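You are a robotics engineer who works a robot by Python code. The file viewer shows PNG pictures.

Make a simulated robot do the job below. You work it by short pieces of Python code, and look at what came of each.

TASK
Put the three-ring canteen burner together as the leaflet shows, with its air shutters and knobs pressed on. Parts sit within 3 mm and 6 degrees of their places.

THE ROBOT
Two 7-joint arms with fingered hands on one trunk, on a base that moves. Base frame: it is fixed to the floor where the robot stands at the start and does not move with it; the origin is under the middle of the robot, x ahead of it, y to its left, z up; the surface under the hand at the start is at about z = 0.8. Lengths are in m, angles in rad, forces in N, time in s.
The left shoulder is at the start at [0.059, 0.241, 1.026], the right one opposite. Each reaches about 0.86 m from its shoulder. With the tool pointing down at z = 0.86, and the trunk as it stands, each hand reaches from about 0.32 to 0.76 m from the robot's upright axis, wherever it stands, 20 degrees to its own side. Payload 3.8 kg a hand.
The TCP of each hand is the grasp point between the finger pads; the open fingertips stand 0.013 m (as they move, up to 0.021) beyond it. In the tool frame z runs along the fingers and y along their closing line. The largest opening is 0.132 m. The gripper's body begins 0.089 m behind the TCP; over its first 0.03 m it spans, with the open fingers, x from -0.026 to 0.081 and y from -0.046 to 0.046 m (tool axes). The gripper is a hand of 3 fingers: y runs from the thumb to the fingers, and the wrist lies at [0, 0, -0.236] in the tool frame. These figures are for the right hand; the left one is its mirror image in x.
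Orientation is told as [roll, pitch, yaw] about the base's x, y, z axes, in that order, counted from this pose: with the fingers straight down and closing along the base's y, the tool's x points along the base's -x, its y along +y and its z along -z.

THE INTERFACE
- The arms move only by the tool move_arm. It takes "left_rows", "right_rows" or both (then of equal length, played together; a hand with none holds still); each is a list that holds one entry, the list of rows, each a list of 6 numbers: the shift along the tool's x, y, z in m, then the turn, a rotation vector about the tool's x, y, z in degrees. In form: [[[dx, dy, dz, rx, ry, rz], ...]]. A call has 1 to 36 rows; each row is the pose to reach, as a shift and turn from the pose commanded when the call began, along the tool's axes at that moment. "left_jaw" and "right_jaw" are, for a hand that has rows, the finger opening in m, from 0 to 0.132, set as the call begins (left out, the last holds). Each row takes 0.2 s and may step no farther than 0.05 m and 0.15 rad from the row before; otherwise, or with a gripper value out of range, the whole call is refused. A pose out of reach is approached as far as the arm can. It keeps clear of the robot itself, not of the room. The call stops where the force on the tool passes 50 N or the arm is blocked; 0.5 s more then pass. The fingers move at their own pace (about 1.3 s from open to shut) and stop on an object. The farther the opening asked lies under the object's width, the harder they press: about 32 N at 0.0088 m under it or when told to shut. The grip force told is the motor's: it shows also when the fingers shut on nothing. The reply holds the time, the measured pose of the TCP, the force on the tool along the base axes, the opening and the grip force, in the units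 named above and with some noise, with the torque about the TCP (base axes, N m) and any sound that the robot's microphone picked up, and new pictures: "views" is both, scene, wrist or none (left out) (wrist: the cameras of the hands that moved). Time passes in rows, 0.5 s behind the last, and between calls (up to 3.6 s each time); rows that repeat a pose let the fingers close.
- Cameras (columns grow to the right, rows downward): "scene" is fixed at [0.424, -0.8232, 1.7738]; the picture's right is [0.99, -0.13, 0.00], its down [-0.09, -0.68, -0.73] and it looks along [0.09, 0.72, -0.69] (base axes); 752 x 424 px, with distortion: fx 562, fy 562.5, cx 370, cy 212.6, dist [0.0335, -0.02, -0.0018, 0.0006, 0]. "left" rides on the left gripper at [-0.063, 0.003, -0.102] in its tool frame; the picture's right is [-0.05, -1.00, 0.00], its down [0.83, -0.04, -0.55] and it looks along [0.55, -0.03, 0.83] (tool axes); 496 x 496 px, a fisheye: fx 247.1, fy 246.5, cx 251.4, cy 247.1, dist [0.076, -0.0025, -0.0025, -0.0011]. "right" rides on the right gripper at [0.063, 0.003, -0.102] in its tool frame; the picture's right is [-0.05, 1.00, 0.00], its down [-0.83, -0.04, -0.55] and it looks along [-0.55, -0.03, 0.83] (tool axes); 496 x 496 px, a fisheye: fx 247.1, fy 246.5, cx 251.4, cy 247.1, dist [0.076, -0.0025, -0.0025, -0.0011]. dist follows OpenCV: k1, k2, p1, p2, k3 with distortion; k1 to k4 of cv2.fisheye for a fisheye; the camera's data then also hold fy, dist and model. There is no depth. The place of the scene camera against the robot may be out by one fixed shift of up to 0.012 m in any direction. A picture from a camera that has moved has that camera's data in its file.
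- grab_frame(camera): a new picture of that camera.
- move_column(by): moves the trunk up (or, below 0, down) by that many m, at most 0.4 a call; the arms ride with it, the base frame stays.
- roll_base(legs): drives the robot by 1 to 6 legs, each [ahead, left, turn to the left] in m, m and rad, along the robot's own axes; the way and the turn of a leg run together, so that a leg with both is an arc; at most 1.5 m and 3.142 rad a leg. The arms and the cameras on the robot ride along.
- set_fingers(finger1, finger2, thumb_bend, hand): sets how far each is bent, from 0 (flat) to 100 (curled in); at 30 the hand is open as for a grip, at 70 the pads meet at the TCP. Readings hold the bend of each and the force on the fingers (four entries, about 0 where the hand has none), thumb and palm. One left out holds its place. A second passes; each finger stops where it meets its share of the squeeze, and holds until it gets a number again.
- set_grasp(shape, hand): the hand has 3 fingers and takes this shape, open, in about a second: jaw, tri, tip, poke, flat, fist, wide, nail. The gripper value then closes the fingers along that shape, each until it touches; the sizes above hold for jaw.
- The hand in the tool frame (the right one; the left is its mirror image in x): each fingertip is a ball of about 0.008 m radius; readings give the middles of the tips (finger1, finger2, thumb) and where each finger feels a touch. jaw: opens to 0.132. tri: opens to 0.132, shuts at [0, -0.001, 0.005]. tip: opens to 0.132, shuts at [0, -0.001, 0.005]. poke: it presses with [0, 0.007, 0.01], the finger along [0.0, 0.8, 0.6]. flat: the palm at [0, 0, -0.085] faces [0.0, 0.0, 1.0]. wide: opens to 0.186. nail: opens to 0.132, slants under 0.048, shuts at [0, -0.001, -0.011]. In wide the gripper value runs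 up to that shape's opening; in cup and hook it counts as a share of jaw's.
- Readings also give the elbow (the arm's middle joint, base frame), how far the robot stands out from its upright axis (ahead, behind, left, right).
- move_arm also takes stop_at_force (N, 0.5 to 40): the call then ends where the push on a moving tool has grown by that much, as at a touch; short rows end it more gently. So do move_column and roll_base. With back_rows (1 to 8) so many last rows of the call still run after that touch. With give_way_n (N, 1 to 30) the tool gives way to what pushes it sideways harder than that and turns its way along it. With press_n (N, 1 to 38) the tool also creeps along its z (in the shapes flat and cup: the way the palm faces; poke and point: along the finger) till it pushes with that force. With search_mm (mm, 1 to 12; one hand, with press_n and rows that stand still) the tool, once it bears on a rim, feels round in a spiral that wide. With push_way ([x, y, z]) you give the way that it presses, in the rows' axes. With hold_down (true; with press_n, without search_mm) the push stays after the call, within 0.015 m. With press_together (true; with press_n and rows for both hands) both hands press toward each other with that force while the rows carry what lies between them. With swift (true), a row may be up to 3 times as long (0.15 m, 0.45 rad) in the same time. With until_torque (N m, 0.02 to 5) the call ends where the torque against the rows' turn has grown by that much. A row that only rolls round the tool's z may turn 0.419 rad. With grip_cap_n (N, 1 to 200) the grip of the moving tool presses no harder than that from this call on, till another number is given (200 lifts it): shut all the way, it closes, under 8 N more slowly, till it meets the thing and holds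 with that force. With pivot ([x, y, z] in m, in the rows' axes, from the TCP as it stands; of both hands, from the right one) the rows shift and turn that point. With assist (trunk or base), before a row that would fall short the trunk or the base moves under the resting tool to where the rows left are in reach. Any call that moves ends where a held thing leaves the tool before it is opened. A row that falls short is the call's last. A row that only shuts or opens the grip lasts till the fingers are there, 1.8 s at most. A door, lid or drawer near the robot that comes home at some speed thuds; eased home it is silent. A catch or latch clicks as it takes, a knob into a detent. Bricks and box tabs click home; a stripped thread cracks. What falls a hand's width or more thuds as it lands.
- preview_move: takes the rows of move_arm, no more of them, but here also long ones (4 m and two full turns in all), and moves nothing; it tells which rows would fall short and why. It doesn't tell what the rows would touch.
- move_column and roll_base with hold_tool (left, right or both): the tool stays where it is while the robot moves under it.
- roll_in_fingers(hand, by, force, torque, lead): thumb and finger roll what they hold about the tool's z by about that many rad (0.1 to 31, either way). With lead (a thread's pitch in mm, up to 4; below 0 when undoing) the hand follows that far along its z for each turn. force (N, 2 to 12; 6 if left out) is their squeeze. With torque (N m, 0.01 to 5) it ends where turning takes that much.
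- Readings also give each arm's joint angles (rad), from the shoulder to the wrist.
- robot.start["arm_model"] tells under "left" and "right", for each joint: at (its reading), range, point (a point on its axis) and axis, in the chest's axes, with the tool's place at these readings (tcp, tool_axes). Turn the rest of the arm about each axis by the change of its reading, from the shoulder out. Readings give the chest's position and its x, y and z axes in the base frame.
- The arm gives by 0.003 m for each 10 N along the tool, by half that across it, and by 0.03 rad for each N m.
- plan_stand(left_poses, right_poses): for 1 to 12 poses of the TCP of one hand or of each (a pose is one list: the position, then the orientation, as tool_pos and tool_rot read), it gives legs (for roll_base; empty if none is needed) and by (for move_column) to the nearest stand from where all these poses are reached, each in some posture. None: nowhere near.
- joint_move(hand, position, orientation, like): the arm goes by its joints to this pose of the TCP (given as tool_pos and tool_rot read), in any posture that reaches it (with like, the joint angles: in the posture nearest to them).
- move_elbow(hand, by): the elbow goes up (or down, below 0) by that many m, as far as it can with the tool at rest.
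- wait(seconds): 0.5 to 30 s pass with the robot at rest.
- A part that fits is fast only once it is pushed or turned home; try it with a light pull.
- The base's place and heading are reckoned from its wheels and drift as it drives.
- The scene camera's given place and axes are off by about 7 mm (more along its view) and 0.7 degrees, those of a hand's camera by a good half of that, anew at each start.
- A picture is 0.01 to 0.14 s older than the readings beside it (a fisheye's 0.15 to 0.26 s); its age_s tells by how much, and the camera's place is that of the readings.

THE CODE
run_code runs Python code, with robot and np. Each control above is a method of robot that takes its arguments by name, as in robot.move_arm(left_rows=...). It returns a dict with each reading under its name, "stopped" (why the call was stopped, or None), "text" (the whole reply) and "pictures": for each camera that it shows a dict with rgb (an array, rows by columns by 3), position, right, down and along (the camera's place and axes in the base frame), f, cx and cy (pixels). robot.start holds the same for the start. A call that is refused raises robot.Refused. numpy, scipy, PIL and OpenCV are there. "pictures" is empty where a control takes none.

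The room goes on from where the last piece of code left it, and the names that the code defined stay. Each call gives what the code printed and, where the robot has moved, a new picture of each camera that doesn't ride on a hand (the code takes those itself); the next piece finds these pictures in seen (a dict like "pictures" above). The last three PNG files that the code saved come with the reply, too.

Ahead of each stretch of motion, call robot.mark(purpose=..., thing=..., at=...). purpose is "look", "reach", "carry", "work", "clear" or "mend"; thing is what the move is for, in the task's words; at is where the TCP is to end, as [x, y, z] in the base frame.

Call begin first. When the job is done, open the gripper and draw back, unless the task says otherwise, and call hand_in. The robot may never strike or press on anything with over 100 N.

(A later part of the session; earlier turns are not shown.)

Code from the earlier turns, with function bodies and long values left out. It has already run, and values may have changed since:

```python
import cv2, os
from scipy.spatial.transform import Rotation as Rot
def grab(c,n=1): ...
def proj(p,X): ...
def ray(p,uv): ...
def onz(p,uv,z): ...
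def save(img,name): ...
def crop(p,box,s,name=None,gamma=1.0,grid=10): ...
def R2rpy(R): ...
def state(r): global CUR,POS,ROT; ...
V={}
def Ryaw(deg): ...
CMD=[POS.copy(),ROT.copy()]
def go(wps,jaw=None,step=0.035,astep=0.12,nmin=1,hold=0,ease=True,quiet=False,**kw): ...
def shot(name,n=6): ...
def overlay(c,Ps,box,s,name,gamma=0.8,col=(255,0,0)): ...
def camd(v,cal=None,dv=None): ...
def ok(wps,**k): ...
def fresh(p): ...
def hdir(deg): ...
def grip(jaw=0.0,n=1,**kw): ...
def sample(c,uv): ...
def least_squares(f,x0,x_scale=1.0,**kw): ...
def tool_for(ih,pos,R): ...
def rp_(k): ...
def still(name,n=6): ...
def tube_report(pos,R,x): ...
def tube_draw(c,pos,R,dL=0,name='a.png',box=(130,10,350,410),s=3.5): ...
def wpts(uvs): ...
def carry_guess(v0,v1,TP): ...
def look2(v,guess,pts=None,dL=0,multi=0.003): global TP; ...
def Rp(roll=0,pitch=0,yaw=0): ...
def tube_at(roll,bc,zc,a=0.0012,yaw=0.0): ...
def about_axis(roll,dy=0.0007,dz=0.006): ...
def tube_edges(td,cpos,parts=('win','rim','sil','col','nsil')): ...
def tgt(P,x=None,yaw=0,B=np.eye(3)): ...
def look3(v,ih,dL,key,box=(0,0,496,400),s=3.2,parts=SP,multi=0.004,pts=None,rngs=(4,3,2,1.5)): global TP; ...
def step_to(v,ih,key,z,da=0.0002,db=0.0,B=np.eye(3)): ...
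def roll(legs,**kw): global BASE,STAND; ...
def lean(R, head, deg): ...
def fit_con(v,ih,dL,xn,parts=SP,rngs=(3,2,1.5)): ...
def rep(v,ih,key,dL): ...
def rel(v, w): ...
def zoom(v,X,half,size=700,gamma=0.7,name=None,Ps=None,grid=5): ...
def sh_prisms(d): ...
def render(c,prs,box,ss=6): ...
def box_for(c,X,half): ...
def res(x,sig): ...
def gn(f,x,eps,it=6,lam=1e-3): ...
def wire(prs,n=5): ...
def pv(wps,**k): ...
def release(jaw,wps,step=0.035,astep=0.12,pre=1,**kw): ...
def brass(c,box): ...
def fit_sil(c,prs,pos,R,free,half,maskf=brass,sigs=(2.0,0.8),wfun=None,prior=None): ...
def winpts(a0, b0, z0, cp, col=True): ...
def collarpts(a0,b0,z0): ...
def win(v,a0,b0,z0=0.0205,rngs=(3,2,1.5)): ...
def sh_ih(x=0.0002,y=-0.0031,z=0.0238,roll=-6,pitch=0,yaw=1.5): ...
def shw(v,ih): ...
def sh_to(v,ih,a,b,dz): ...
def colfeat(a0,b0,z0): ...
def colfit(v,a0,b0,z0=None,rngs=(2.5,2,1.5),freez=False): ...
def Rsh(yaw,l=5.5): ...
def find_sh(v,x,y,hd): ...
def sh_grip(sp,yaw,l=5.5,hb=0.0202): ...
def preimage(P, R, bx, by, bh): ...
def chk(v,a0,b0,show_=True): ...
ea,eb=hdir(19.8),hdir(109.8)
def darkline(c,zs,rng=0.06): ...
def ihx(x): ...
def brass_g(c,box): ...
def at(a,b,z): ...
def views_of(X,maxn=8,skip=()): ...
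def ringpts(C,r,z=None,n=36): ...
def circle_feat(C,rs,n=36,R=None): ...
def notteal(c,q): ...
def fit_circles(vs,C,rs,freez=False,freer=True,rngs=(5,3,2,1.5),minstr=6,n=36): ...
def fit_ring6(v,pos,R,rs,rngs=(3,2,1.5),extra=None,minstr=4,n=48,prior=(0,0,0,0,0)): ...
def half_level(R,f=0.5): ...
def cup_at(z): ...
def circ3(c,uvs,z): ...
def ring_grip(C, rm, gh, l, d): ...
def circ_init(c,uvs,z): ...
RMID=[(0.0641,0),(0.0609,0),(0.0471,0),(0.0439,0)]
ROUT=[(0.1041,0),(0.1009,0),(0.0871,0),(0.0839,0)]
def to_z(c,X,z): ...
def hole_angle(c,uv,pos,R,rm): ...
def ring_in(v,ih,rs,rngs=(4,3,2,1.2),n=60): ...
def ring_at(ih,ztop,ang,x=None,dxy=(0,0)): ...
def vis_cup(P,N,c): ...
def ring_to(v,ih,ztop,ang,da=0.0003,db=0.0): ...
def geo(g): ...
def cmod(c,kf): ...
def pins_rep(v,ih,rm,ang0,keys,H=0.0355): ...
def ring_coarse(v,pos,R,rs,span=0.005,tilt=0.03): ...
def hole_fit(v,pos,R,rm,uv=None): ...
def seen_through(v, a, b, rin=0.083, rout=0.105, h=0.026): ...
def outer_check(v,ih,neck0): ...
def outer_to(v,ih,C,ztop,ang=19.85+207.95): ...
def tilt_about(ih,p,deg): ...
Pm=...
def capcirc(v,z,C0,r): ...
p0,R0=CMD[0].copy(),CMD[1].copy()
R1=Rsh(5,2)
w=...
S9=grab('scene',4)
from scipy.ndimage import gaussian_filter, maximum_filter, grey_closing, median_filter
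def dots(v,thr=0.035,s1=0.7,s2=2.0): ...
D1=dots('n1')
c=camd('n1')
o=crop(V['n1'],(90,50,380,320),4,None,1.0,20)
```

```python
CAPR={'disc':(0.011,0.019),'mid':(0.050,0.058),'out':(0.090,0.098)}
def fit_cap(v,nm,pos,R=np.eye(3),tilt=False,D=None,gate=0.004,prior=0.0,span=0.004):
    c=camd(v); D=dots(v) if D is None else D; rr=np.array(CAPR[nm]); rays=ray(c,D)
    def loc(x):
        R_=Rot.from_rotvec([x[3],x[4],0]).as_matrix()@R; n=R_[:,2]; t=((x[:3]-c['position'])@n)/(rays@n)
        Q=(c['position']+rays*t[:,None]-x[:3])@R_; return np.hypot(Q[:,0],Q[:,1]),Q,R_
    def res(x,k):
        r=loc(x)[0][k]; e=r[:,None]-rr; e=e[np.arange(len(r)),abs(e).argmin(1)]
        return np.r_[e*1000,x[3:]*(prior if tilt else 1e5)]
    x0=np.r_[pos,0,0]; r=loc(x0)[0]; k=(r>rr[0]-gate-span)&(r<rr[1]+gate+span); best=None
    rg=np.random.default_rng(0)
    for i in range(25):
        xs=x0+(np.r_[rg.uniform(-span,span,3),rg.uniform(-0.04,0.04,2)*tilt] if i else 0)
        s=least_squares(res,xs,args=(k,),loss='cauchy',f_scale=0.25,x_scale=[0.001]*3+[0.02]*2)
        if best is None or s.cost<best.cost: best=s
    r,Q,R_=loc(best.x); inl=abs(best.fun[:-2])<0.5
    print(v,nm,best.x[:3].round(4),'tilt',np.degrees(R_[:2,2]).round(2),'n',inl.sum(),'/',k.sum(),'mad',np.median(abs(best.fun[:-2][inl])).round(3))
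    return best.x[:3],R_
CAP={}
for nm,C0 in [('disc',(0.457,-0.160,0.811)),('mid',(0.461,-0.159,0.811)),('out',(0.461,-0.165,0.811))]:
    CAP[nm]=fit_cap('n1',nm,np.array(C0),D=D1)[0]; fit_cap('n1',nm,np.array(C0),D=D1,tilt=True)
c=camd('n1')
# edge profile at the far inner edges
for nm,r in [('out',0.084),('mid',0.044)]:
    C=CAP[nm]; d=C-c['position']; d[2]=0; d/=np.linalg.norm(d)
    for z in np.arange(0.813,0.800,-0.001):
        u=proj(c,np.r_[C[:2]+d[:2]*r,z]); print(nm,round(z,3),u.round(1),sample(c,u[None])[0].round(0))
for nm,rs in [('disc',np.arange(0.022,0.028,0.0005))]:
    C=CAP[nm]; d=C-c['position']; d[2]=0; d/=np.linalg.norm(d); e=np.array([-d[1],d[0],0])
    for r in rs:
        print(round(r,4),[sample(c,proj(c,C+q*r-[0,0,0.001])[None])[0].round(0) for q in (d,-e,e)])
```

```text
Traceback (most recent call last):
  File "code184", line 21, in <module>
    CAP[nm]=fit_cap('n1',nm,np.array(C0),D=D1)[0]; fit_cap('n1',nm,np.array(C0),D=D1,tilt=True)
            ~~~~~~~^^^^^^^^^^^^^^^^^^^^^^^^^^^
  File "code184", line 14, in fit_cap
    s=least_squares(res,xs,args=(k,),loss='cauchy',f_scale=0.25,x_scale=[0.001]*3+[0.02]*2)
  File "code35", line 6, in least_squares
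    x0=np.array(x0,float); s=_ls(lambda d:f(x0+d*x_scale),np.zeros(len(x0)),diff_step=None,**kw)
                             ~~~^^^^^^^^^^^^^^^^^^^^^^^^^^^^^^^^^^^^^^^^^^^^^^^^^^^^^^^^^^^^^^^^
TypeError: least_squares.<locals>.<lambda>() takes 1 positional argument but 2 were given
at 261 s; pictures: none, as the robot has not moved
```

```python
def fit_cap(v,nm,pos,R=np.eye(3),tilt=False,D=None,gate=0.003,prior=0.0,span=0.004):
    c=camd(v); D=dots(v) if D is None else D; rr=np.array(CAPR[nm]); rays=ray(c,D)
    def loc(x):
        R_=Rot.from_rotvec([x[3],x[4],0]).as_matrix()@R; n=R_[:,2]; t=((x[:3]-c['position'])@n)/(rays@n)
        Q=(c['position']+rays*t[:,None]-x[:3])@R_; return np.hypot(Q[:,0],Q[:,1]),Q,R_
    x0=np.r_[pos,0,0]; r=loc(x0)[0]; k=(r>rr[0]-gate-span)&(r<rr[1]+gate+span); best=None
    def res(x):
        r=loc(x)[0][k]; e=r[:,None]-rr; e=e[np.arange(len(r)),abs(e).argmin(1)]
        return np.r_[e*1000,x[3:]*(prior if tilt else 1e4)]
    rg=np.random.default_rng(0)
    for i in range(25):
        xs=x0+(np.r_[rg.uniform(-span,span,3),rg.uniform(-0.04,0.04,2)*tilt] if i else 0)
        s=least_squares(res,xs,loss='cauchy',f_scale=0.25,x_scale=np.array([0.001]*3+[0.02]*2))
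        if best is None or s.cost<best.cost: best=s
    r,Q,R_=loc(best.x); inl=abs(best.fun[:-2])<0.5
    print(v,nm,best.x[:3].round(4),'tilt',np.degrees(R_[:2,2]).round(2),'n',inl.sum(),'/',k.sum(),'mad',np.median(abs(best.fun[:-2][inl])).round(3))
    return best.x[:3],R_
CAP={}
for nm,C0 in [('disc',(0.457,-0.160,0.811)),('mid',(0.461,-0.159,0.811)),('out',(0.461,-0.165,0.811))]:
    CAP[nm]=fit_cap('n1',nm,np.array(C0),D=D1)[0]; fit_cap('n1',nm,np.array(C0),D=D1,tilt=True)
c=camd('n1')
for nm,r in [('out',0.084),('mid',0.044)]:
    C=CAP[nm]; d=C-c['position']; d[2]=0; d/=np.linalg.norm(d)
    for z in np.arange(0.813,0.800,-0.001):
        u=proj(c,np.r_[C[:2]+d[:2]*r,z]); print(nm,round(z,3),u.round(1),sample(c,u[None])[0].round(0))
for nm,rs in [('disc',np.arange(0.022,0.028,0.0005))]:
    C=CAP[nm]; d=C-c['position']; d[2]=0; d/=np.linalg.norm(d); e=np.array([-d[1],d[0],0])
    for r in rs:
        print(round(r,4),[sample(c,proj(c,C+q*r-[0,0,0.001])[None])[0].round(0) for q in (d,-e,e)])
```

```text
Traceback (most recent call last):
  File "code185", line 20, in <module>
    CAP[nm]=fit_cap('n1',nm,np.array(C0),D=D1)[0]; fit_cap('n1',nm,np.array(C0),D=D1,tilt=True)
            ~~~~~~~^^^^^^^^^^^^^^^^^^^^^^^^^^^
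  File "code185", line 13, in fit_cap
    s=least_squares(res,xs,loss='cauchy',f_scale=0.25,x_scale=np.array([0.001]*3+[0.02]*2))
  File "code35", line 5, in least_squares
    if 'bounds' in kw or x_scale==1.0: return _ls(f,x0,**kw)
                         ^^^^^^^^^^^^
ValueError: The truth value of an array with more than one element is ambiguous. Use a.any() or a.all()
at 261 s; pictures: none, as the robot has not moved
```

```python
def fit_cap(v,nm,pos,R=np.eye(3),tilt=False,D=None,gate=0.003,prior=0.0,span=0.004):
    c=camd(v); D=dots(v) if D is None else D; rr=np.array(CAPR[nm]); rays=ray(c,D)
    def loc(x):
        R_=Rot.from_rotvec([x[3],x[4],0]).as_matrix()@R; n=R_[:,2]; t=((x[:3]-c['position'])@n)/(rays@n)
        Q=(c['position']+rays*t[:,None]-x[:3])@R_; return np.hypot(Q[:,0],Q[:,1]),Q,R_
    x0=np.r_[pos,0,0]; r=loc(x0)[0]; k=(r>rr[0]-gate-span)&(r<rr[1]+gate+span); best=None
    def res(x):
        r=loc(x)[0][k]; e=r[:,None]-rr; e=e[np.arange(len(r)),abs(e).argmin(1)]
        return np.r_[e*1000,x[3:]*(prior if tilt else 1e4)]
    rg=np.random.default_rng(0)
    for i in range(25):
        xs=x0+(np.r_[rg.uniform(-span,span,3),rg.uniform(-0.04,0.04,2)*tilt] if i else 0)
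        s=least_squares(res,xs,loss='cauchy',f_scale=0.25,x_scale=0.001)
        if best is None or s.cost<best.cost: best=s
    r,Q,R_=loc(best.x); inl=abs(best.fun[:-2])<0.5
    print(v,nm,best.x[:3].round(4),'tilt',np.degrees(R_[:2,2]).round(2),'n',inl.sum(),'/',k.sum(),'mad',np.median(abs(best.fun[:-2][inl])).round(3))
    return best.x[:3],R_
CAP={}
for nm,C0 in [('disc',(0.457,-0.160,0.811)),('mid',(0.461,-0.159,0.811)),('out',(0.461,-0.165,0.811))]:
    CAP[nm]=fit_cap('n1',nm,np.array(C0),D=D1)[0]; fit_cap('n1',nm,np.array(C0),D=D1,tilt=True)
c=camd('n1')
for nm,r in [('out',0.084),('mid',0.044)]:
    C=CAP[nm]; d=C-c['position']; d[2]=0; d/=np.linalg.norm(d)
    for z in np.arange(0.813,0.800,-0.001):
        u=proj(c,np.r_[C[:2]+d[:2]*r,z]); print(nm,round(z,3),u.round(1),sample(c,u[None])[0].round(0))
for nm,rs in [('disc',np.arange(0.022,0.028,0.0005))]:
    C=CAP[nm]; d=C-c['position']; d[2]=0; d/=np.linalg.norm(d); e=np.array([-d[1],d[0],0])
    for r in rs:
        print(round(r,4),[sample(c,proj(c,C+q*r-[0,0,0.001])[None])[0].round(0) for q in (d,-e,e)])
```

```text
n1 disc [ 0.4571 -0.1603  0.8111] tilt [0. 0.] n 30 / 32 mad 0.064
n1 disc [ 0.457  -0.1603  0.8114] tilt [0.49 0.77] n 30 / 32 mad 0.045
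n1 mid [ 0.461  -0.1594  0.8112] tilt [0. 0.] n 62 / 74 mad 0.102
n1 mid [ 0.461  -0.1593  0.8116] tilt [0.53 0.27] n 62 / 74 mad 0.042
n1 out [ 0.4613 -0.165   0.8113] tilt [0. 0.] n 121 / 121 mad 0.144
n1 out [ 0.4615 -0.1647  0.8115] tilt [0.39 0.32] n 121 / 121 mad 0.049
out 0.813 [226.6 300.5] [192. 167.  94.]
out 0.812 [226.6 299.8] [209. 185. 112.]
out 0.811 [226.6 299. ] [226. 204. 133.]
out 0.81 [226.7 298.2] [186. 164. 100.]
out 0.809 [226.7 297.4] [143. 122.  67.]
out 0.808 [226.8 296.7] [111.  91.  44.]
out 0.807 [226.8 295.9] [96. 77. 37.]
out 0.806 [226.9 295.1] [92. 76. 41.]
out 0.805 [226.9 294.4] [84. 71. 43.]
out 0.804 [227.  293.6] [70. 60. 39.]
out 0.803 [227.  292.9] [53. 47. 33.]
out 0.802 [227.1 292.2] [51. 47. 38.]
out 0.801 [227.1 291.4] [65. 62. 55.]
mid 0.813 [239.8 265.4] [212. 180. 107.]
mid 0.812 [239.8 264.7] [209. 178. 108.]
mid 0.811 [239.8 263.9] [195. 166. 102.]
mid 0.81 [239.8 263.2] [153. 128.  72.]
mid 0.809 [239.8 262.4] [118.  96.  48.]
mid 0.808 [239.8 261.7] [93. 74. 34.]
mid 0.807 [239.8 261. ] [83. 67. 32.]
mid 0.806 [239.8 260.3] [80. 66. 36.]
mid 0.805 [239.8 259.6] [75. 63. 39.]
mid 0.804 [239.8 258.9] [69. 59. 40.]
mid 0.803 [239.8 258.2] [60. 53. 40.]
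mid 0.802 [239.8 257.5] [58. 53. 44.]
mid 0.801 [239.8 256.8] [61. 58. 51.]
0.022 [array([249., 225., 144.], dtype=float32), array([253., 251., 210.], dtype=float32), array([186., 163., 103.], dtype=float32)]
0.0225 [array([245., 221., 142.], dtype=float32), array([253., 250., 206.], dtype=float32), array([162., 145.,  93.], dtype=float32)]
0.023 [array([238., 213., 138.], dtype=float32), array([250., 244., 196.], dtype=float32), array([134., 125.,  81.], dtype=float32)]
0.0235 [array([210., 187., 121.], dtype=float32), array([240., 230., 177.], dtype=float32), array([106., 104.,  69.], dtype=float32)]
0.024 [array([183., 162., 105.], dtype=float32), array([212., 198., 144.], dtype=float32), array([87., 91., 62.], dtype=float32)]
0.0245 [array([159., 141.,  96.], dtype=float32), array([173., 158., 111.], dtype=float32), array([73., 84., 60.], dtype=float32)]
0.025 [array([144., 130.,  96.], dtype=float32), array([140., 126.,  88.], dtype=float32), array([67., 82., 63.], dtype=float32)]
0.0255 [array([142., 132., 107.], dtype=float32), array([119., 107.,  82.], dtype=float32), array([64., 82., 65.], dtype=float32)]
0.026 [array([141., 133., 115.], dtype=float32), array([115., 107.,  89.], dtype=float32), array([60., 82., 67.], dtype=float32)]
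0.0265 [array([140., 135., 121.], dtype=float32), array([113., 107.,  95.], dtype=float32), array([57., 82., 68.], dtype=float32)]
0.027 [array([139., 135., 123.], dtype=float32), array([113., 108.,  98.], dtype=float32), array([55., 81., 69.], dtype=float32)]
0.0275 [array([139., 136., 125.], dtype=float32), array([112., 108.,  98.], dtype=float32), array([52., 81., 69.], dtype=float32)]
0.028 [array([139., 136., 125.], dtype=float32), array([113., 108.,  98.], dtype=float32), array([49., 80., 69.], dtype=float32)]
at 261 s; pictures: none, as the robot has not moved
```

```python
Rg=Ryaw(20)
Pg=CAP['disc']+0.0017*hdir(-70); Pg[2]=0.8025+0.0122
w=[rel('n1',(Pg+[0,0,0.016],Rg))]
if ok(w):
    robot.mark(purpose='reach',thing='small brass cap',at=list(Pg))
    go(w,jaw=0.050,nmin=4)
    p=still('n2'); 
    D=dots('n2')
    CAP2={nm:fit_cap('n2',nm,CAP[nm],D=D)[0] for nm in CAP}
    print('tips',p['tips'],'\nlocal',(p['tips']-POS)@ROT)
    crop(p,(100,80,400,340),3.5,'a.png',1.0,20)
```

```text
t 261.7 stop None pos [ 0.4607 -0.1601  0.8301] rpy [ 0.3  0.  20. ] F [0.5, 0.4, -0.9] M [-0.01, 0.01, 0.0] w 0.0485 g 0.0 q [1.484, 1.792, -0.92, 2.314, 1.737, -1.428, -0.658] elb [0.3402, -0.4336, 1.0998]
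  > right joints allow a turn about the tool's z of: [3.665, -2.269]
  err mm [0.9 0.7 0.2] deg [ 0.03  0.18 -0.12]
F [1.1, 0.5, -0.4] M [0.02, -0.01, 0.01] w 0.0485 g 0.1
n2 tool [ 0.4596 -0.1611  0.8309] [ 0.18  0.05 19.97] sd [0. 0. 0.]
n2 disc [ 0.4577 -0.1597  0.8122] tilt [0. 0.] n 30 / 34 mad 0.048
n2 mid [ 0.4616 -0.1587  0.8122] tilt [0. 0.] n 65 / 77 mad 0.085
n2 out [ 0.4619 -0.1645  0.8122] tilt [0. 0.] n 123 / 138 mad 0.181
tips [[ 0.0126  0.034   0.0057]
 [-0.013   0.034   0.0061]
 [-0.0003 -0.034   0.0034]] 
local [[0.3548597  0.33108045 0.82616572]
 [0.37892515 0.33981241 0.82580938]
 [0.39017568 0.27154498 0.82816807]]
at 262 s; pictures: scene, a.png
```

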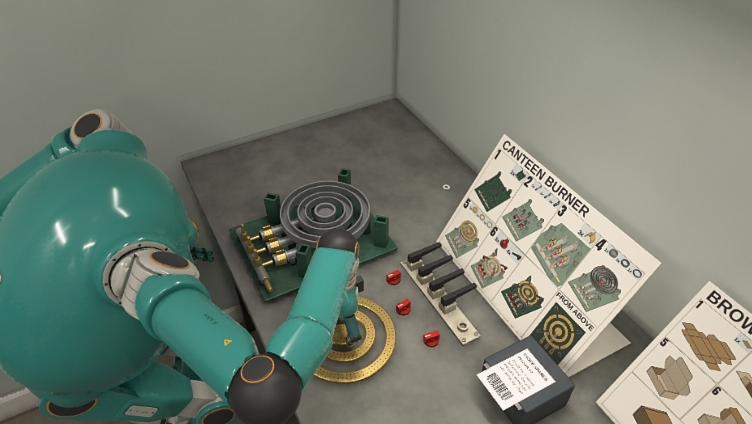

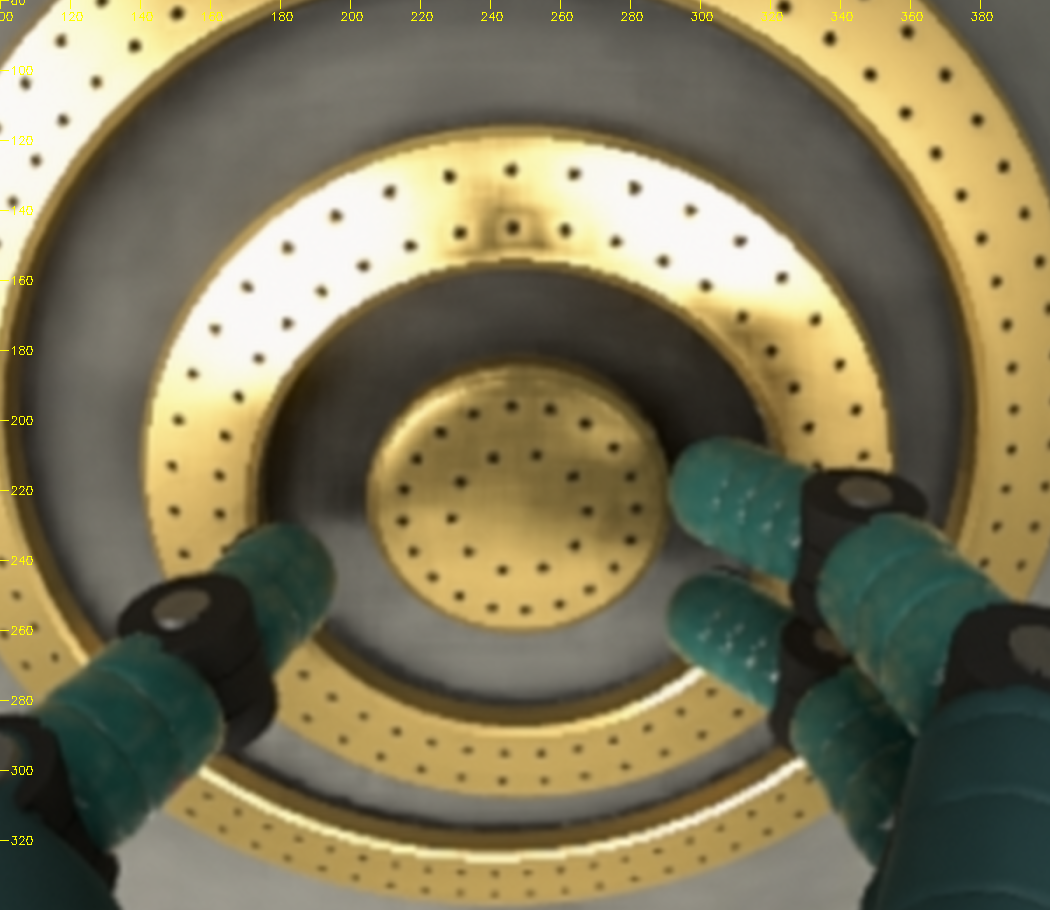

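```python
Rg=Rsh(20,1.3)
Pg=CAP2['disc']+0.0017*hdir(-70)+[0.0005,0,0]; Pg[2]=0.8140
w=[rel('n2',(Pg+[0,0,0.009],Rg)),rel('n2',(Pg,Rg))]
r=go(w,jaw=0.047,step=0.005,ease=False,stop_at_force=3)
print(r['right_finger forces'],r['right_fingertips'])
p=shot('n3'); D=dots('n3')
CAP3={nm:fit_cap('n3',nm,CAP2[nm],D=D)[0] for nm in CAP}
crop(p,(120,120,380,360),4,'a.png',1.0,20);
```

```text
t 263.8 stop stopped in row 4 (right hand): the force on the tool changed by as much as was asked; the commanded pose now lies on the row's line, as far along as the tool got pos [ 0.4598 -0.1615  0.8139] rpy [ 0.9 -0.5 19.8] F [1.0, 0.5, -0.2] M [0.0, 0.05, -0.01] w 0.0469 g 0.1 q [1.447, 1.794, -0.937, 2.321, 1.7, -1.377, -0.658] elb [0.3419, -0.4363, 1.1014]
  > right joints allow a turn about the tool's z of: [3.665, -2.269]
  > stopped in row 4 (right hand): the force on the tool changed by as much as was asked; the commanded pose now lies on the row's line, as far along as the tool got
[0.2, 0.2, 0.0, 0.1, 1.0, 0.0] [[0.012, 0.032, 0.0047], [-0.0119, 0.032, 0.0051], [0.0008, -0.0325, 0.0041]]
n3 tool [ 0.459  -0.1601  0.814 ] [ 0.85 -0.24 19.98] sd [0. 0. 0.]
n3 disc [ 0.4578 -0.16    0.8103] tilt [0. 0.] n 30 / 36 mad 0.035
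n3 mid [ 0.4615 -0.1576  0.81  ] tilt [0. 0.] n 63 / 80 mad 0.099
n3 out [ 0.4616 -0.1633  0.81  ] tilt [0. 0.] n 123 / 141 mad 0.193
at 264 s; pictures: scene, a.png
```

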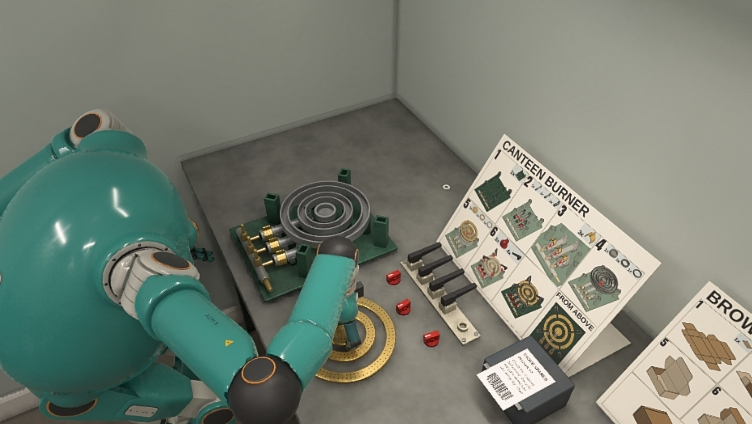

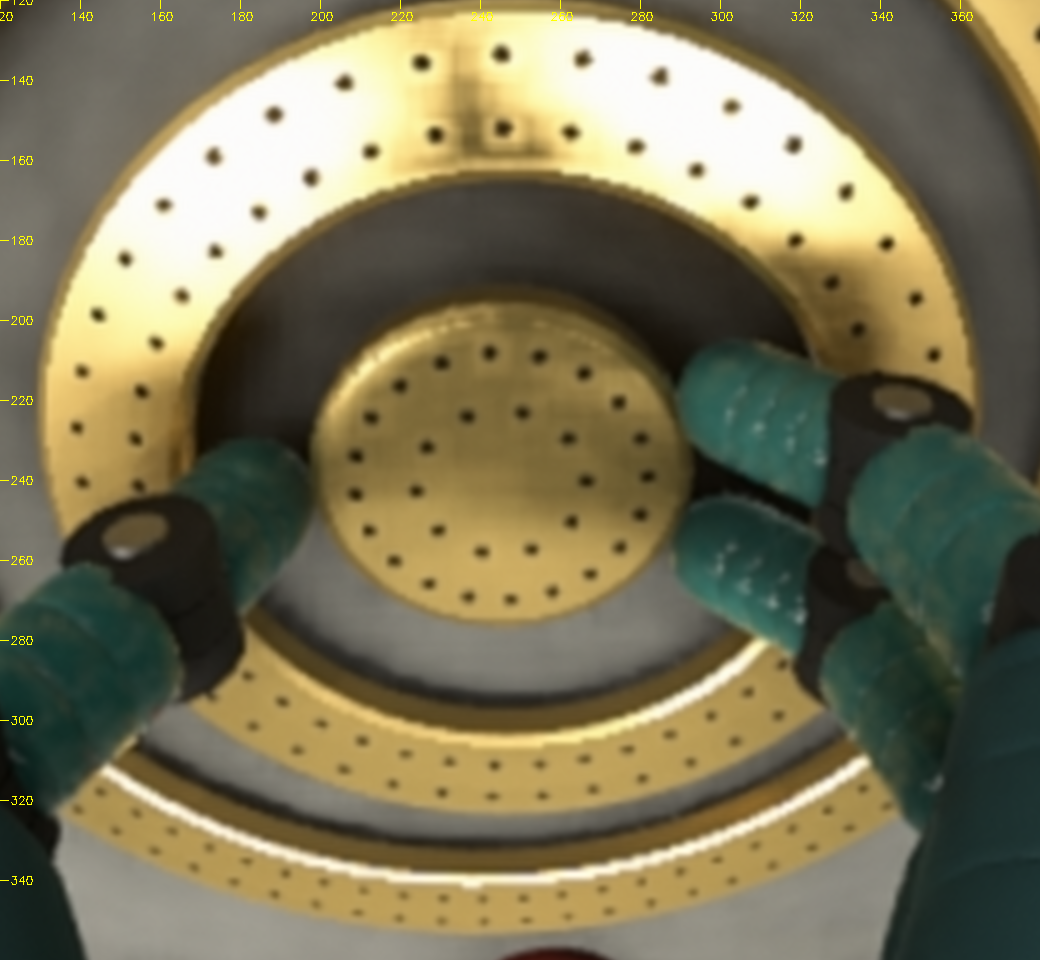

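```python
r=grip(0,n=4,grip_cap_n=10)
p=shot('n4'); D=dots('n4')
Cd,Rd=fit_cap('n4','disc',CAP2['disc'],D=D,tilt=True); fit_cap('n4','mid',CAP2['mid'],D=D,tilt=True)
print('in hand',((Cd-p['tp'])@p['tR']*1000).round(1))
crop(p,(120,120,380,360),4,'a.png',1.0,20);
```

```text
t 264.8 stop None pos [ 0.46   -0.1617  0.814 ] rpy [ 1.  -0.5 19.8] F [0.6, -0.4, 1.3] M [-0.02, 0.0, -0.01] w 0.0429 g 9.8 q [1.447, 1.796, -0.937, 2.321, 1.702, -1.375, -0.66] elb [0.3433, -0.4343, 1.1004]
  > right joints allow a turn about the tool's z of: [3.665, -2.269]
  tips [[0.012, 0.0296, 0.0055], [-0.0119, 0.0296, 0.0048], [0.0001, -0.0301, 0.0045]] [4.2, 3.8, 0.1, 0.1, 8.4, 0.1]
n4 tool [ 0.4593 -0.1602  0.8141] [ 0.92 -0.25 19.96] sd [0. 0. 0.]
n4 disc [ 0.458  -0.1601  0.8104] tilt [0.23 0.42] n 30 / 35 mad 0.03
n4 mid [ 0.4616 -0.1575  0.8104] tilt [0.39 0.33] n 61 / 80 mad 0.028
in hand [1.2 0.5 3.7]
at 265 s; pictures: scene, a.png
```

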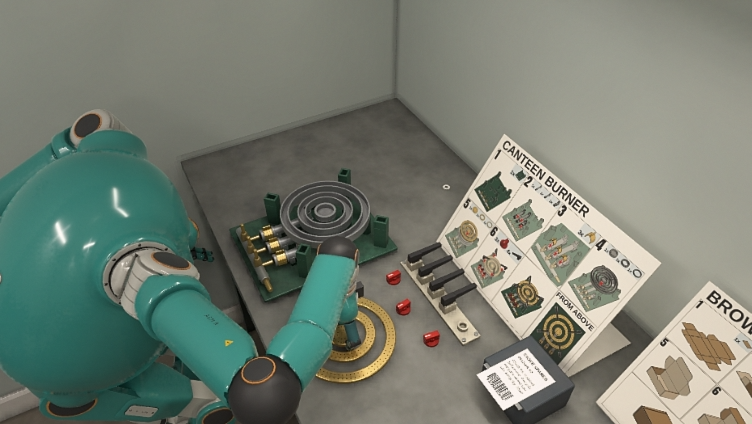

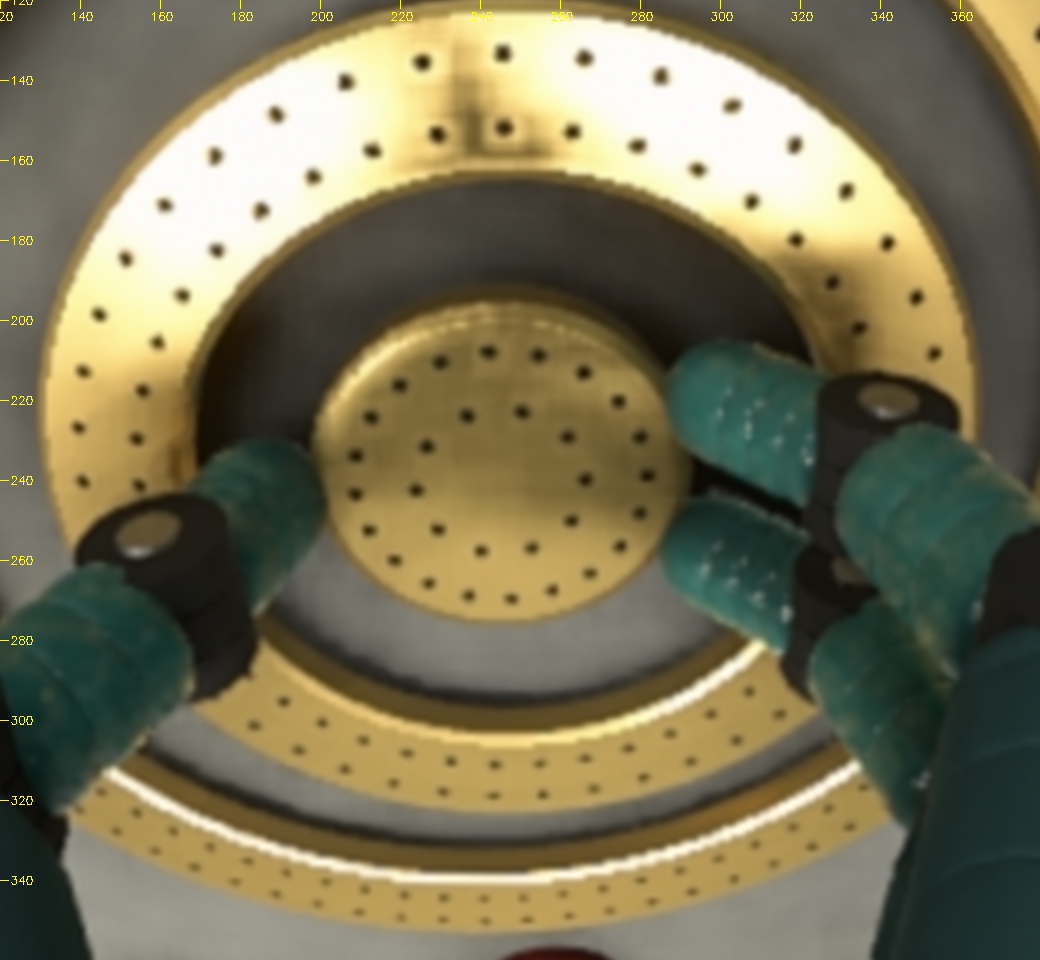

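```python
fresh(V['n4'])
robot.mark(purpose='carry',thing='small brass cap',at=[0.4497,0.1297,0.901])
go([(CMD[0]+[0,0,0.02],CMD[1])],nmin=4)
p=still('n5'); D=dots('n5')
Cd,Rd=fit_cap('n5','disc',Cd+[0,0,0.02],D=D,tilt=True)
print('in hand',((Cd-p['tp'])@p['tR']*1000).round(1),CUR['right_fingertips'],CUR['right_finger forces'])
crop(p,(120,120,380,360),4,'a.png',1.0,20);
```

```text
t 266.0 stop None pos [ 0.4609 -0.1616  0.8345] rpy [ 0.9 -0.5 19.8] F [-0.5, -0.4, -2.5] M [0.01, 0.01, 0.0] w 0.0399 g 9.8 q [1.477, 1.819, -0.904, 2.318, 1.758, -1.414, -0.675] elb [0.335, -0.4366, 1.1092]
  > right joints allow a turn about the tool's z of: [3.665, -2.269]
  err mm [ 1.6 -1.4  0.4] deg [ 0.07 -0.2  -0.13]
F [0.6, 0.2, -1.2] M [0.0, 0.01, 0.03] w 0.0399 g 10.3
n5 tool [ 0.4587 -0.1632  0.8353] [ 0.96 -0.33 19.93] sd [0. 0. 0.]
n5 disc [ 0.4558 -0.1607  0.8286] tilt [-5.    7.42] n 26 / 32 mad 0.037
in hand [1.9 3.2 6.7] [[0.0124, 0.0276, 0.0054], [-0.0122, 0.0287, 0.0054], [0.001, -0.0267, 0.0037]] [4.7, 4.4, 0.0, 0.0, 8.1, 0.0]
at 267 s; pictures: scene, a.png
```

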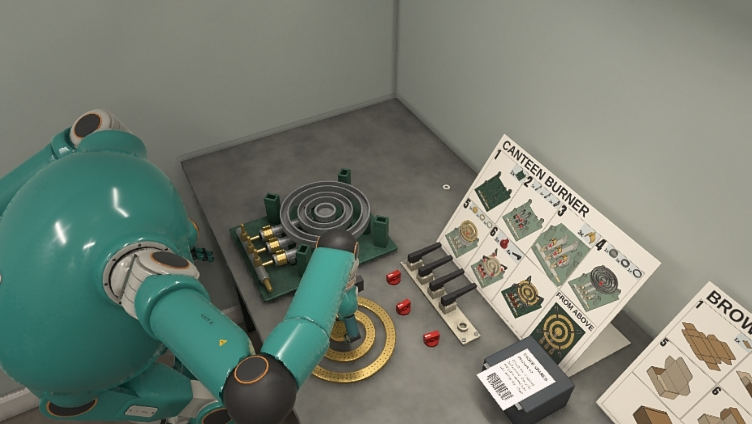

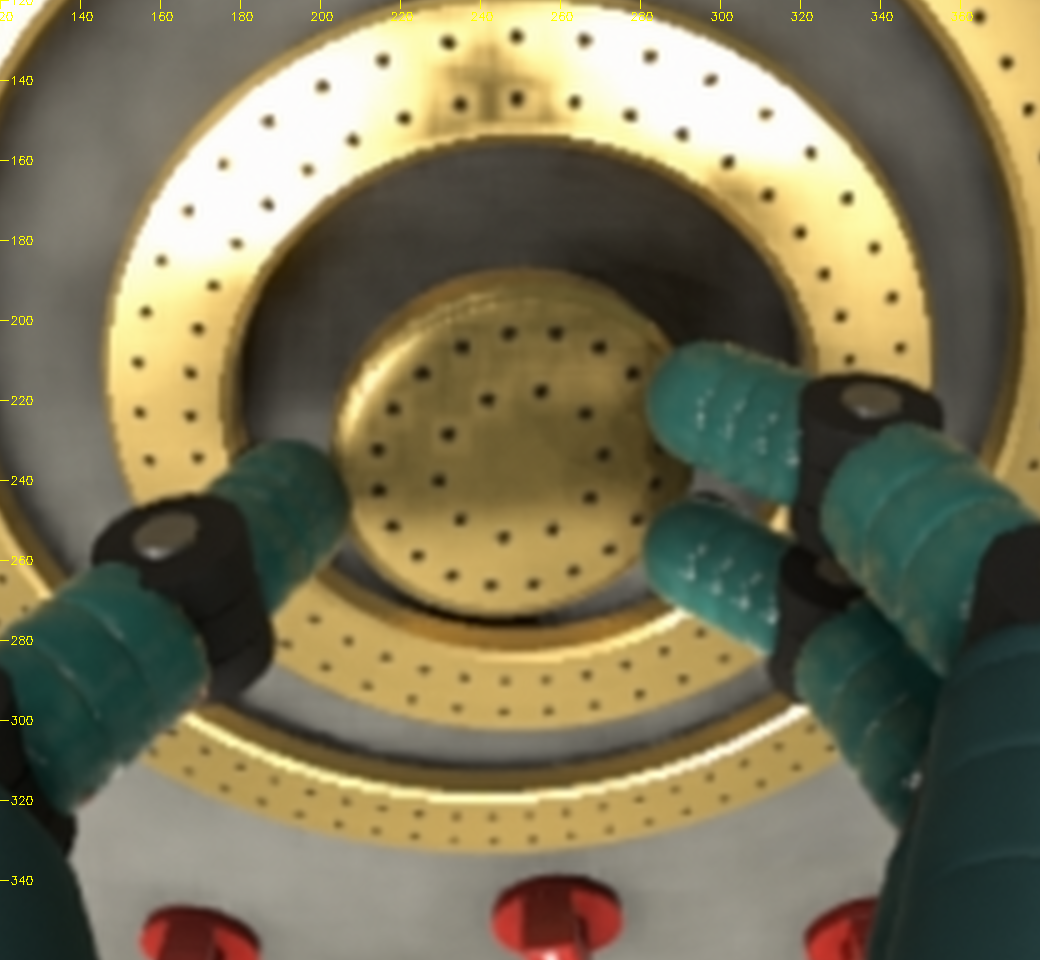

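```python
r=robot.wait(seconds=1.5); state(r); print(r['text'])
p=shot('n6'); D=dots('n6')
Cd,Rd=fit_cap('n6','disc',Cd,R=Rd,D=D,tilt=True)
print('in hand',((Cd-p['tp'])@p['tR']*1000).round(1),CUR['right_fingertips'],CUR['right_finger forces'])
Cm=fit_cap('n6','mid',CAP2['mid'],D=D)[0]; Co=fit_cap('n6','out',CAP2['out'],D=D)[0]
for v in ['l2','l3','l5','m2','m3','m5','k4','k5']:
    print(v,V[v]['tips'].round(4).tolist())
```

```text
time_s: 268.0
left_tool_pos: [0.0478, 0.3121, 0.5322]
left_tool_rot: [0.566, 0.043, -1.31]
left_wrist_force: [-0.9, 0.0, -0.7]
left_mean force: [-0.02, -0.02, 0.15]
left_moment: [-0.01, -0.04, 0.01]
left_width: 0.1319
left_grip_force: 0.0
left_shape: jaw
left_bend: [30.0, 30.0, 30.0]
left_finger forces: [0.0, 0.0, 0.0, 0.0, 0.0, 0.0]
left_fingertips: [[-0.0123, 0.0733, 0.0045], [0.0123, 0.0741, 0.0048], [0.0007, -0.0745, 0.0038]]
left_joint angles: [-0.71, 0.15, -0.171, 2.288, -0.009, -0.497, 0.024]
left_elbow: [-0.3041, 0.2035, 0.903]
right_tool_pos: [0.461, -0.1614, 0.8346]
right_tool_rot: [0.017, -0.008, 0.346]
right_wrist_force: [0.4, 0.5, -1.0]
right_mean force: [0.04, -0.15, -1.16]
right_moment: [0.04, 0.0, -0.04]
right_width: 0.0385
right_grip_force: 9.7
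right_shape: tip
right_bend: [58.0, 58.0, 59.0]
right_finger forces: [4.5, 4.5, 0.0, 0.0, 8.2, 0.0]
right_fingertips: [[0.0124, 0.0276, 0.0054], [-0.0122, 0.0287, 0.0054], [0.001, -0.0267, 0.0037]]
right_touch: [[0.007, 0.0271, 0.0138], [-0.0067, 0.0273, 0.013], [0.0006, -0.0212, 0.0051]]
right_joint angles: [1.477, 1.819, -0.904, 2.316, 1.759, -1.415, -0.675]
right_elbow: [0.335, -0.4366, 1.1092]
trunk travel left (down, up): [-0.339, 0.142]
robot x, y, heading: [-0.0013, 0.0237, 0.313]
stands out: [0.434, 0.303, 0.317, 0.614]
chest position: [0.0433, 0.0346, 1.0376]
chest axes: [[0.8251, 0.2657, -0.4987], [-0.3065, 0.9519, 0.0], [0.4747, 0.1528, 0.8668]]
n6 tool [ 0.4586 -0.1632  0.8352] [ 0.97 -0.31 19.94] sd [0. 0. 0.]
n6 disc [ 0.4557 -0.1607  0.8285] tilt [-4.99  7.34] n 24 / 28 mad 0.037
in hand [1.9 3.2 6.8] [[0.0124, 0.0276, 0.0054], [-0.0122, 0.0287, 0.0054], [0.001, -0.0267, 0.0037]] [4.5, 4.5, 0.0, 0.0, 8.2, 0.0]
n6 mid [ 0.461  -0.159   0.8109] tilt [0. 0.] n 63 / 73 mad 0.09
n6 out [ 0.4613 -0.1647  0.811 ] tilt [0. 0.] n 124 / 131 mad 0.167
l2 [[0.0116, 0.0233, 0.0048], [-0.0123, 0.0226, 0.0051], [0.0002, -0.0237, 0.0038]]
l3 [[0.0116, 0.0158, 0.0048], [-0.0122, 0.0149, 0.0048], [0.0, -0.016, 0.0037]]
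l5 [[0.0116, 0.0158, 0.0048], [-0.0122, 0.0149, 0.0048], [-0.0004, -0.015, 0.0037]]
m2 [[0.0124, 0.0228, 0.0048], [-0.0114, 0.0234, 0.0056], [-0.0001, -0.0242, 0.0038]]
m3 [[0.0114, 0.0171, 0.0043], [-0.0114, 0.0169, 0.0047], [0.0001, -0.015, 0.0024]]
m5 [[0.012, 0.0182, 0.0057], [-0.0126, 0.018, 0.0059], [0.0003, -0.0158, 0.0016]]
k4 [[0.0116, 0.0279, 0.0055], [-0.012, 0.03, 0.0053], [0.0007, -0.0295, 0.0044]]
k5 [[0.0116, 0.0279, 0.0055], [-0.012, 0.03, 0.0053], [0.0007, -0.0295, 0.0044]]
at 268 s; pictures: scene
```

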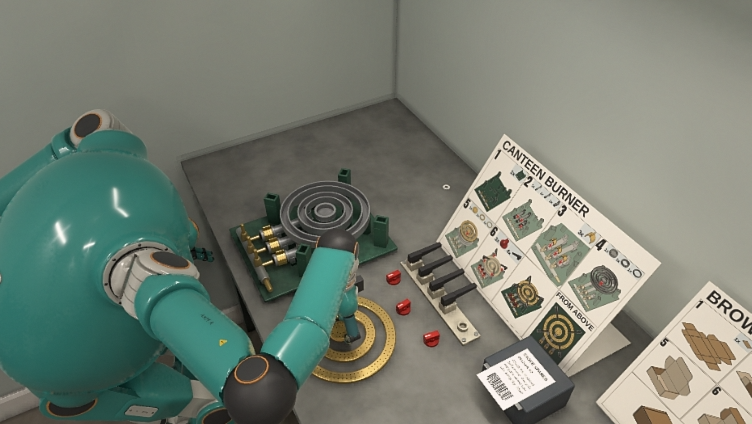

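```python
p=V['n6']; ihd=((Cd-p['tp'])@p['tR'],p['tR'].T@Rd)
CB=np.array([0.4497,0.1297,0.8905])
ph,Rh=tool_for(ihd,CB+[0,0,0.007+0.014],np.eye(3))
print(ph,np.degrees(R2rpy(Rh)))
Rm=Rot.from_rotvec(0.5*Rot.from_matrix(Rh@CMD[1].T).as_rotvec()).as_matrix()@CMD[1]
w=[(CMD[0]+[0,0.015,0.045],CMD[1]),(np.array([0.457,-0.07,0.932]),Rm),(np.array([0.452,0.08,0.938]),Rh),(ph+[0,-0.004,0.008],Rh),(ph,Rh)]
if ok(w,step=0.028):
    robot.mark(purpose='carry',thing='small brass cap',at=list(ph-[0,0,0.014]))
    go(w,step=0.028)
    p=still('n7'); D=dots('n7')
    Cd,Rd=fit_cap('n7','disc',p['tp']+p['tR']@ihd[0],R=p['tR']@ihd[1],D=D,tilt=True)
    print('in hand',((Cd-p['tp'])@p['tR']*1000).round(1),CUR['right_fingertips'],CUR['right_finger forces'],CUR['right_touch'])
    crop(p,(80,40,420,380),3,'a.png',1.0,20)
```

```text
[0.45314658 0.12636116 0.91757814] [ 9.61097247  1.88069202 20.06068103]
t 271.2 stop None pos [0.4539 0.1249 0.9199] rpy [ 9.8  1.7 20.1] F [-0.1, 0.4, -1.1] M [-0.02, -0.04, 0.01] w 0.0388 g 9.7 q [1.969, 0.908, -0.972, 1.836, 1.758, -1.695, -0.202] elb [0.483, -0.1987, 1.0635]
  > right joints allow a turn about the tool's z of: [3.316, -2.793]
  err mm [ 0.8 -1.5  2.3] deg [ 0.23 -0.09  0.04]
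F [-0.1, 0.0, -1.1] M [0.0, -0.01, 0.01] w 0.0388 g 9.8
n7 tool [0.4531 0.126  0.9206] [ 9.82  1.74 20.09] sd [0. 0. 0.]
n7 disc [0.4496 0.1294 0.9143] tilt [-0.17  0.16] n 21 / 26 mad 0.028
in hand [1.9 3.2 7.1] [[0.0124, 0.0276, 0.0054], [-0.0122, 0.0287, 0.0054], [0.001, -0.0267, 0.0037]] [4.3, 4.3, 0.0, 0.1, 8.2, 0.0] [[0.0074, 0.0265, 0.0137], [-0.0067, 0.0269, 0.0146], [0.0008, -0.0211, 0.0052]]
at 272 s; pictures: scene, a.png
```

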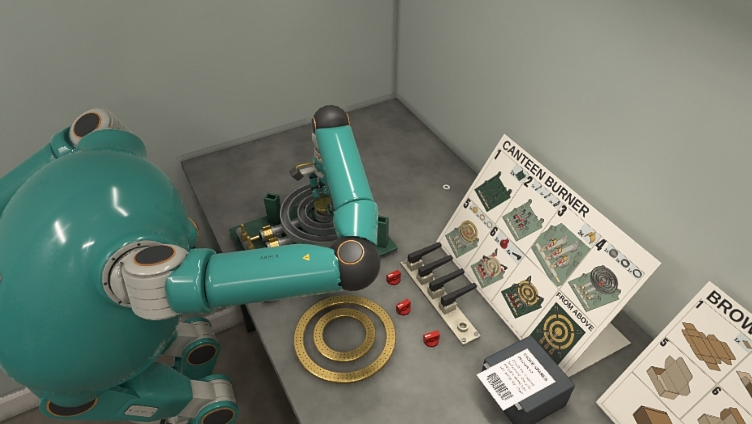

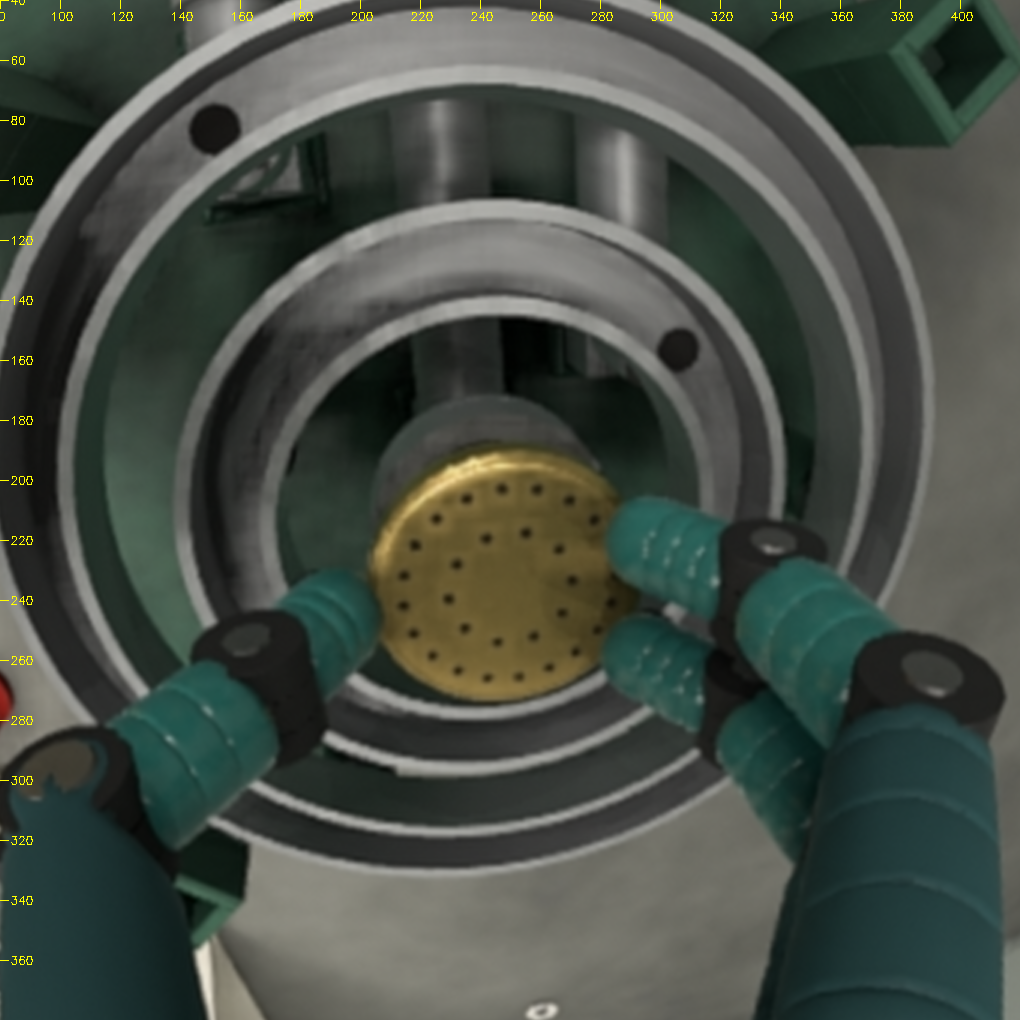

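```python
print(RMID,ROUT)
def nobrass(P,N,c):
    u=proj(c,P); s=sample(c,u); return ~(s[:,0]>s[:,2]*1.3)
Cm_,Rm_,Pm=fit_ring6('n7',CB,np.eye(3),[(r,0) for r in RMID],rngs=(4,3,2,1.5),extra=nobrass)
Co_,Ro_,Po=fit_ring6('n7',CB,np.eye(3),[(r,0) for r in ROUT],rngs=(4,3,2,1.5),extra=nobrass)
overlay(camd('n7'),[Pm,Po,ringpts(Cm_,0.0252)],(80,40,420,380),3,'a.png');
```

```text
[(0.0641, 0), (0.0609, 0), (0.0471, 0), (0.0439, 0)] [(0.1041, 0), (0.1009, 0), (0.0871, 0), (0.0839, 0)]
Traceback (most recent call last):
  File "code193", line 4, in <module>
    Cm_,Rm_,Pm=fit_ring6('n7',CB,np.eye(3),[(r,0) for r in RMID],rngs=(4,3,2,1.5),extra=nobrass)
               ~~~~~~~~~^^^^^^^^^^^^^^^^^^^^^^^^^^^^^^^^^^^^^^^^^^^^^^^^^^^^^^^^^^^^^^^^^^^^^^^^
  File "code144", line 14, in fit_ring6
    P,N,T=feat(d); q,nn,st,k=rgb_search(c,P,N,T,rng,minstr); k&=notteal(c,q+nn*2)&notteal(c,q-nn*2)
          ~~~~^^^
  File "code144", line 12, in feat
    p_,R_=ap(d); F=[circle_feat(p_+R_@[0,0,dz],[r],n,R_) for r,dz in rs]; return [np.vstack(t) for t in zip(*F)]
                    ~~~~~~~~~~~^^^^^^^^^^^^^^^^^^^^^^^^^
  File "code140", line 4, in circle_feat
    return np.vstack([C+d*r for r in rs]),np.vstack([d]*len(rs)),np.vstack([t]*len(rs))
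                        ~^~
ValueError: operands could not be broadcast together with shapes (48,3) (2,)
at 272 s; pictures: none, as the robot has not moved
```

```python
Cm_,Rm_,Pm=fit_ring6('n7',CB,np.eye(3),RMID,rngs=(4,3,2,1.5),extra=nobrass)
Co_,Ro_,Po=fit_ring6('n7',CB,np.eye(3),ROUT,rngs=(4,3,2,1.5),extra=nobrass)
overlay(camd('n7'),[Pm,Po,ringpts(Cm_,0.0252)],(80,40,420,380),3,'a.png');
```

```text
ring [0.4491 0.1302 0.8914] tilt [0.16 0.3 ] n 152 mad 0.1
ring [0.4492 0.13   0.8914] tilt [0.33 0.31] n 159 mad 0.1
at 272 s; pictures: a.png
```

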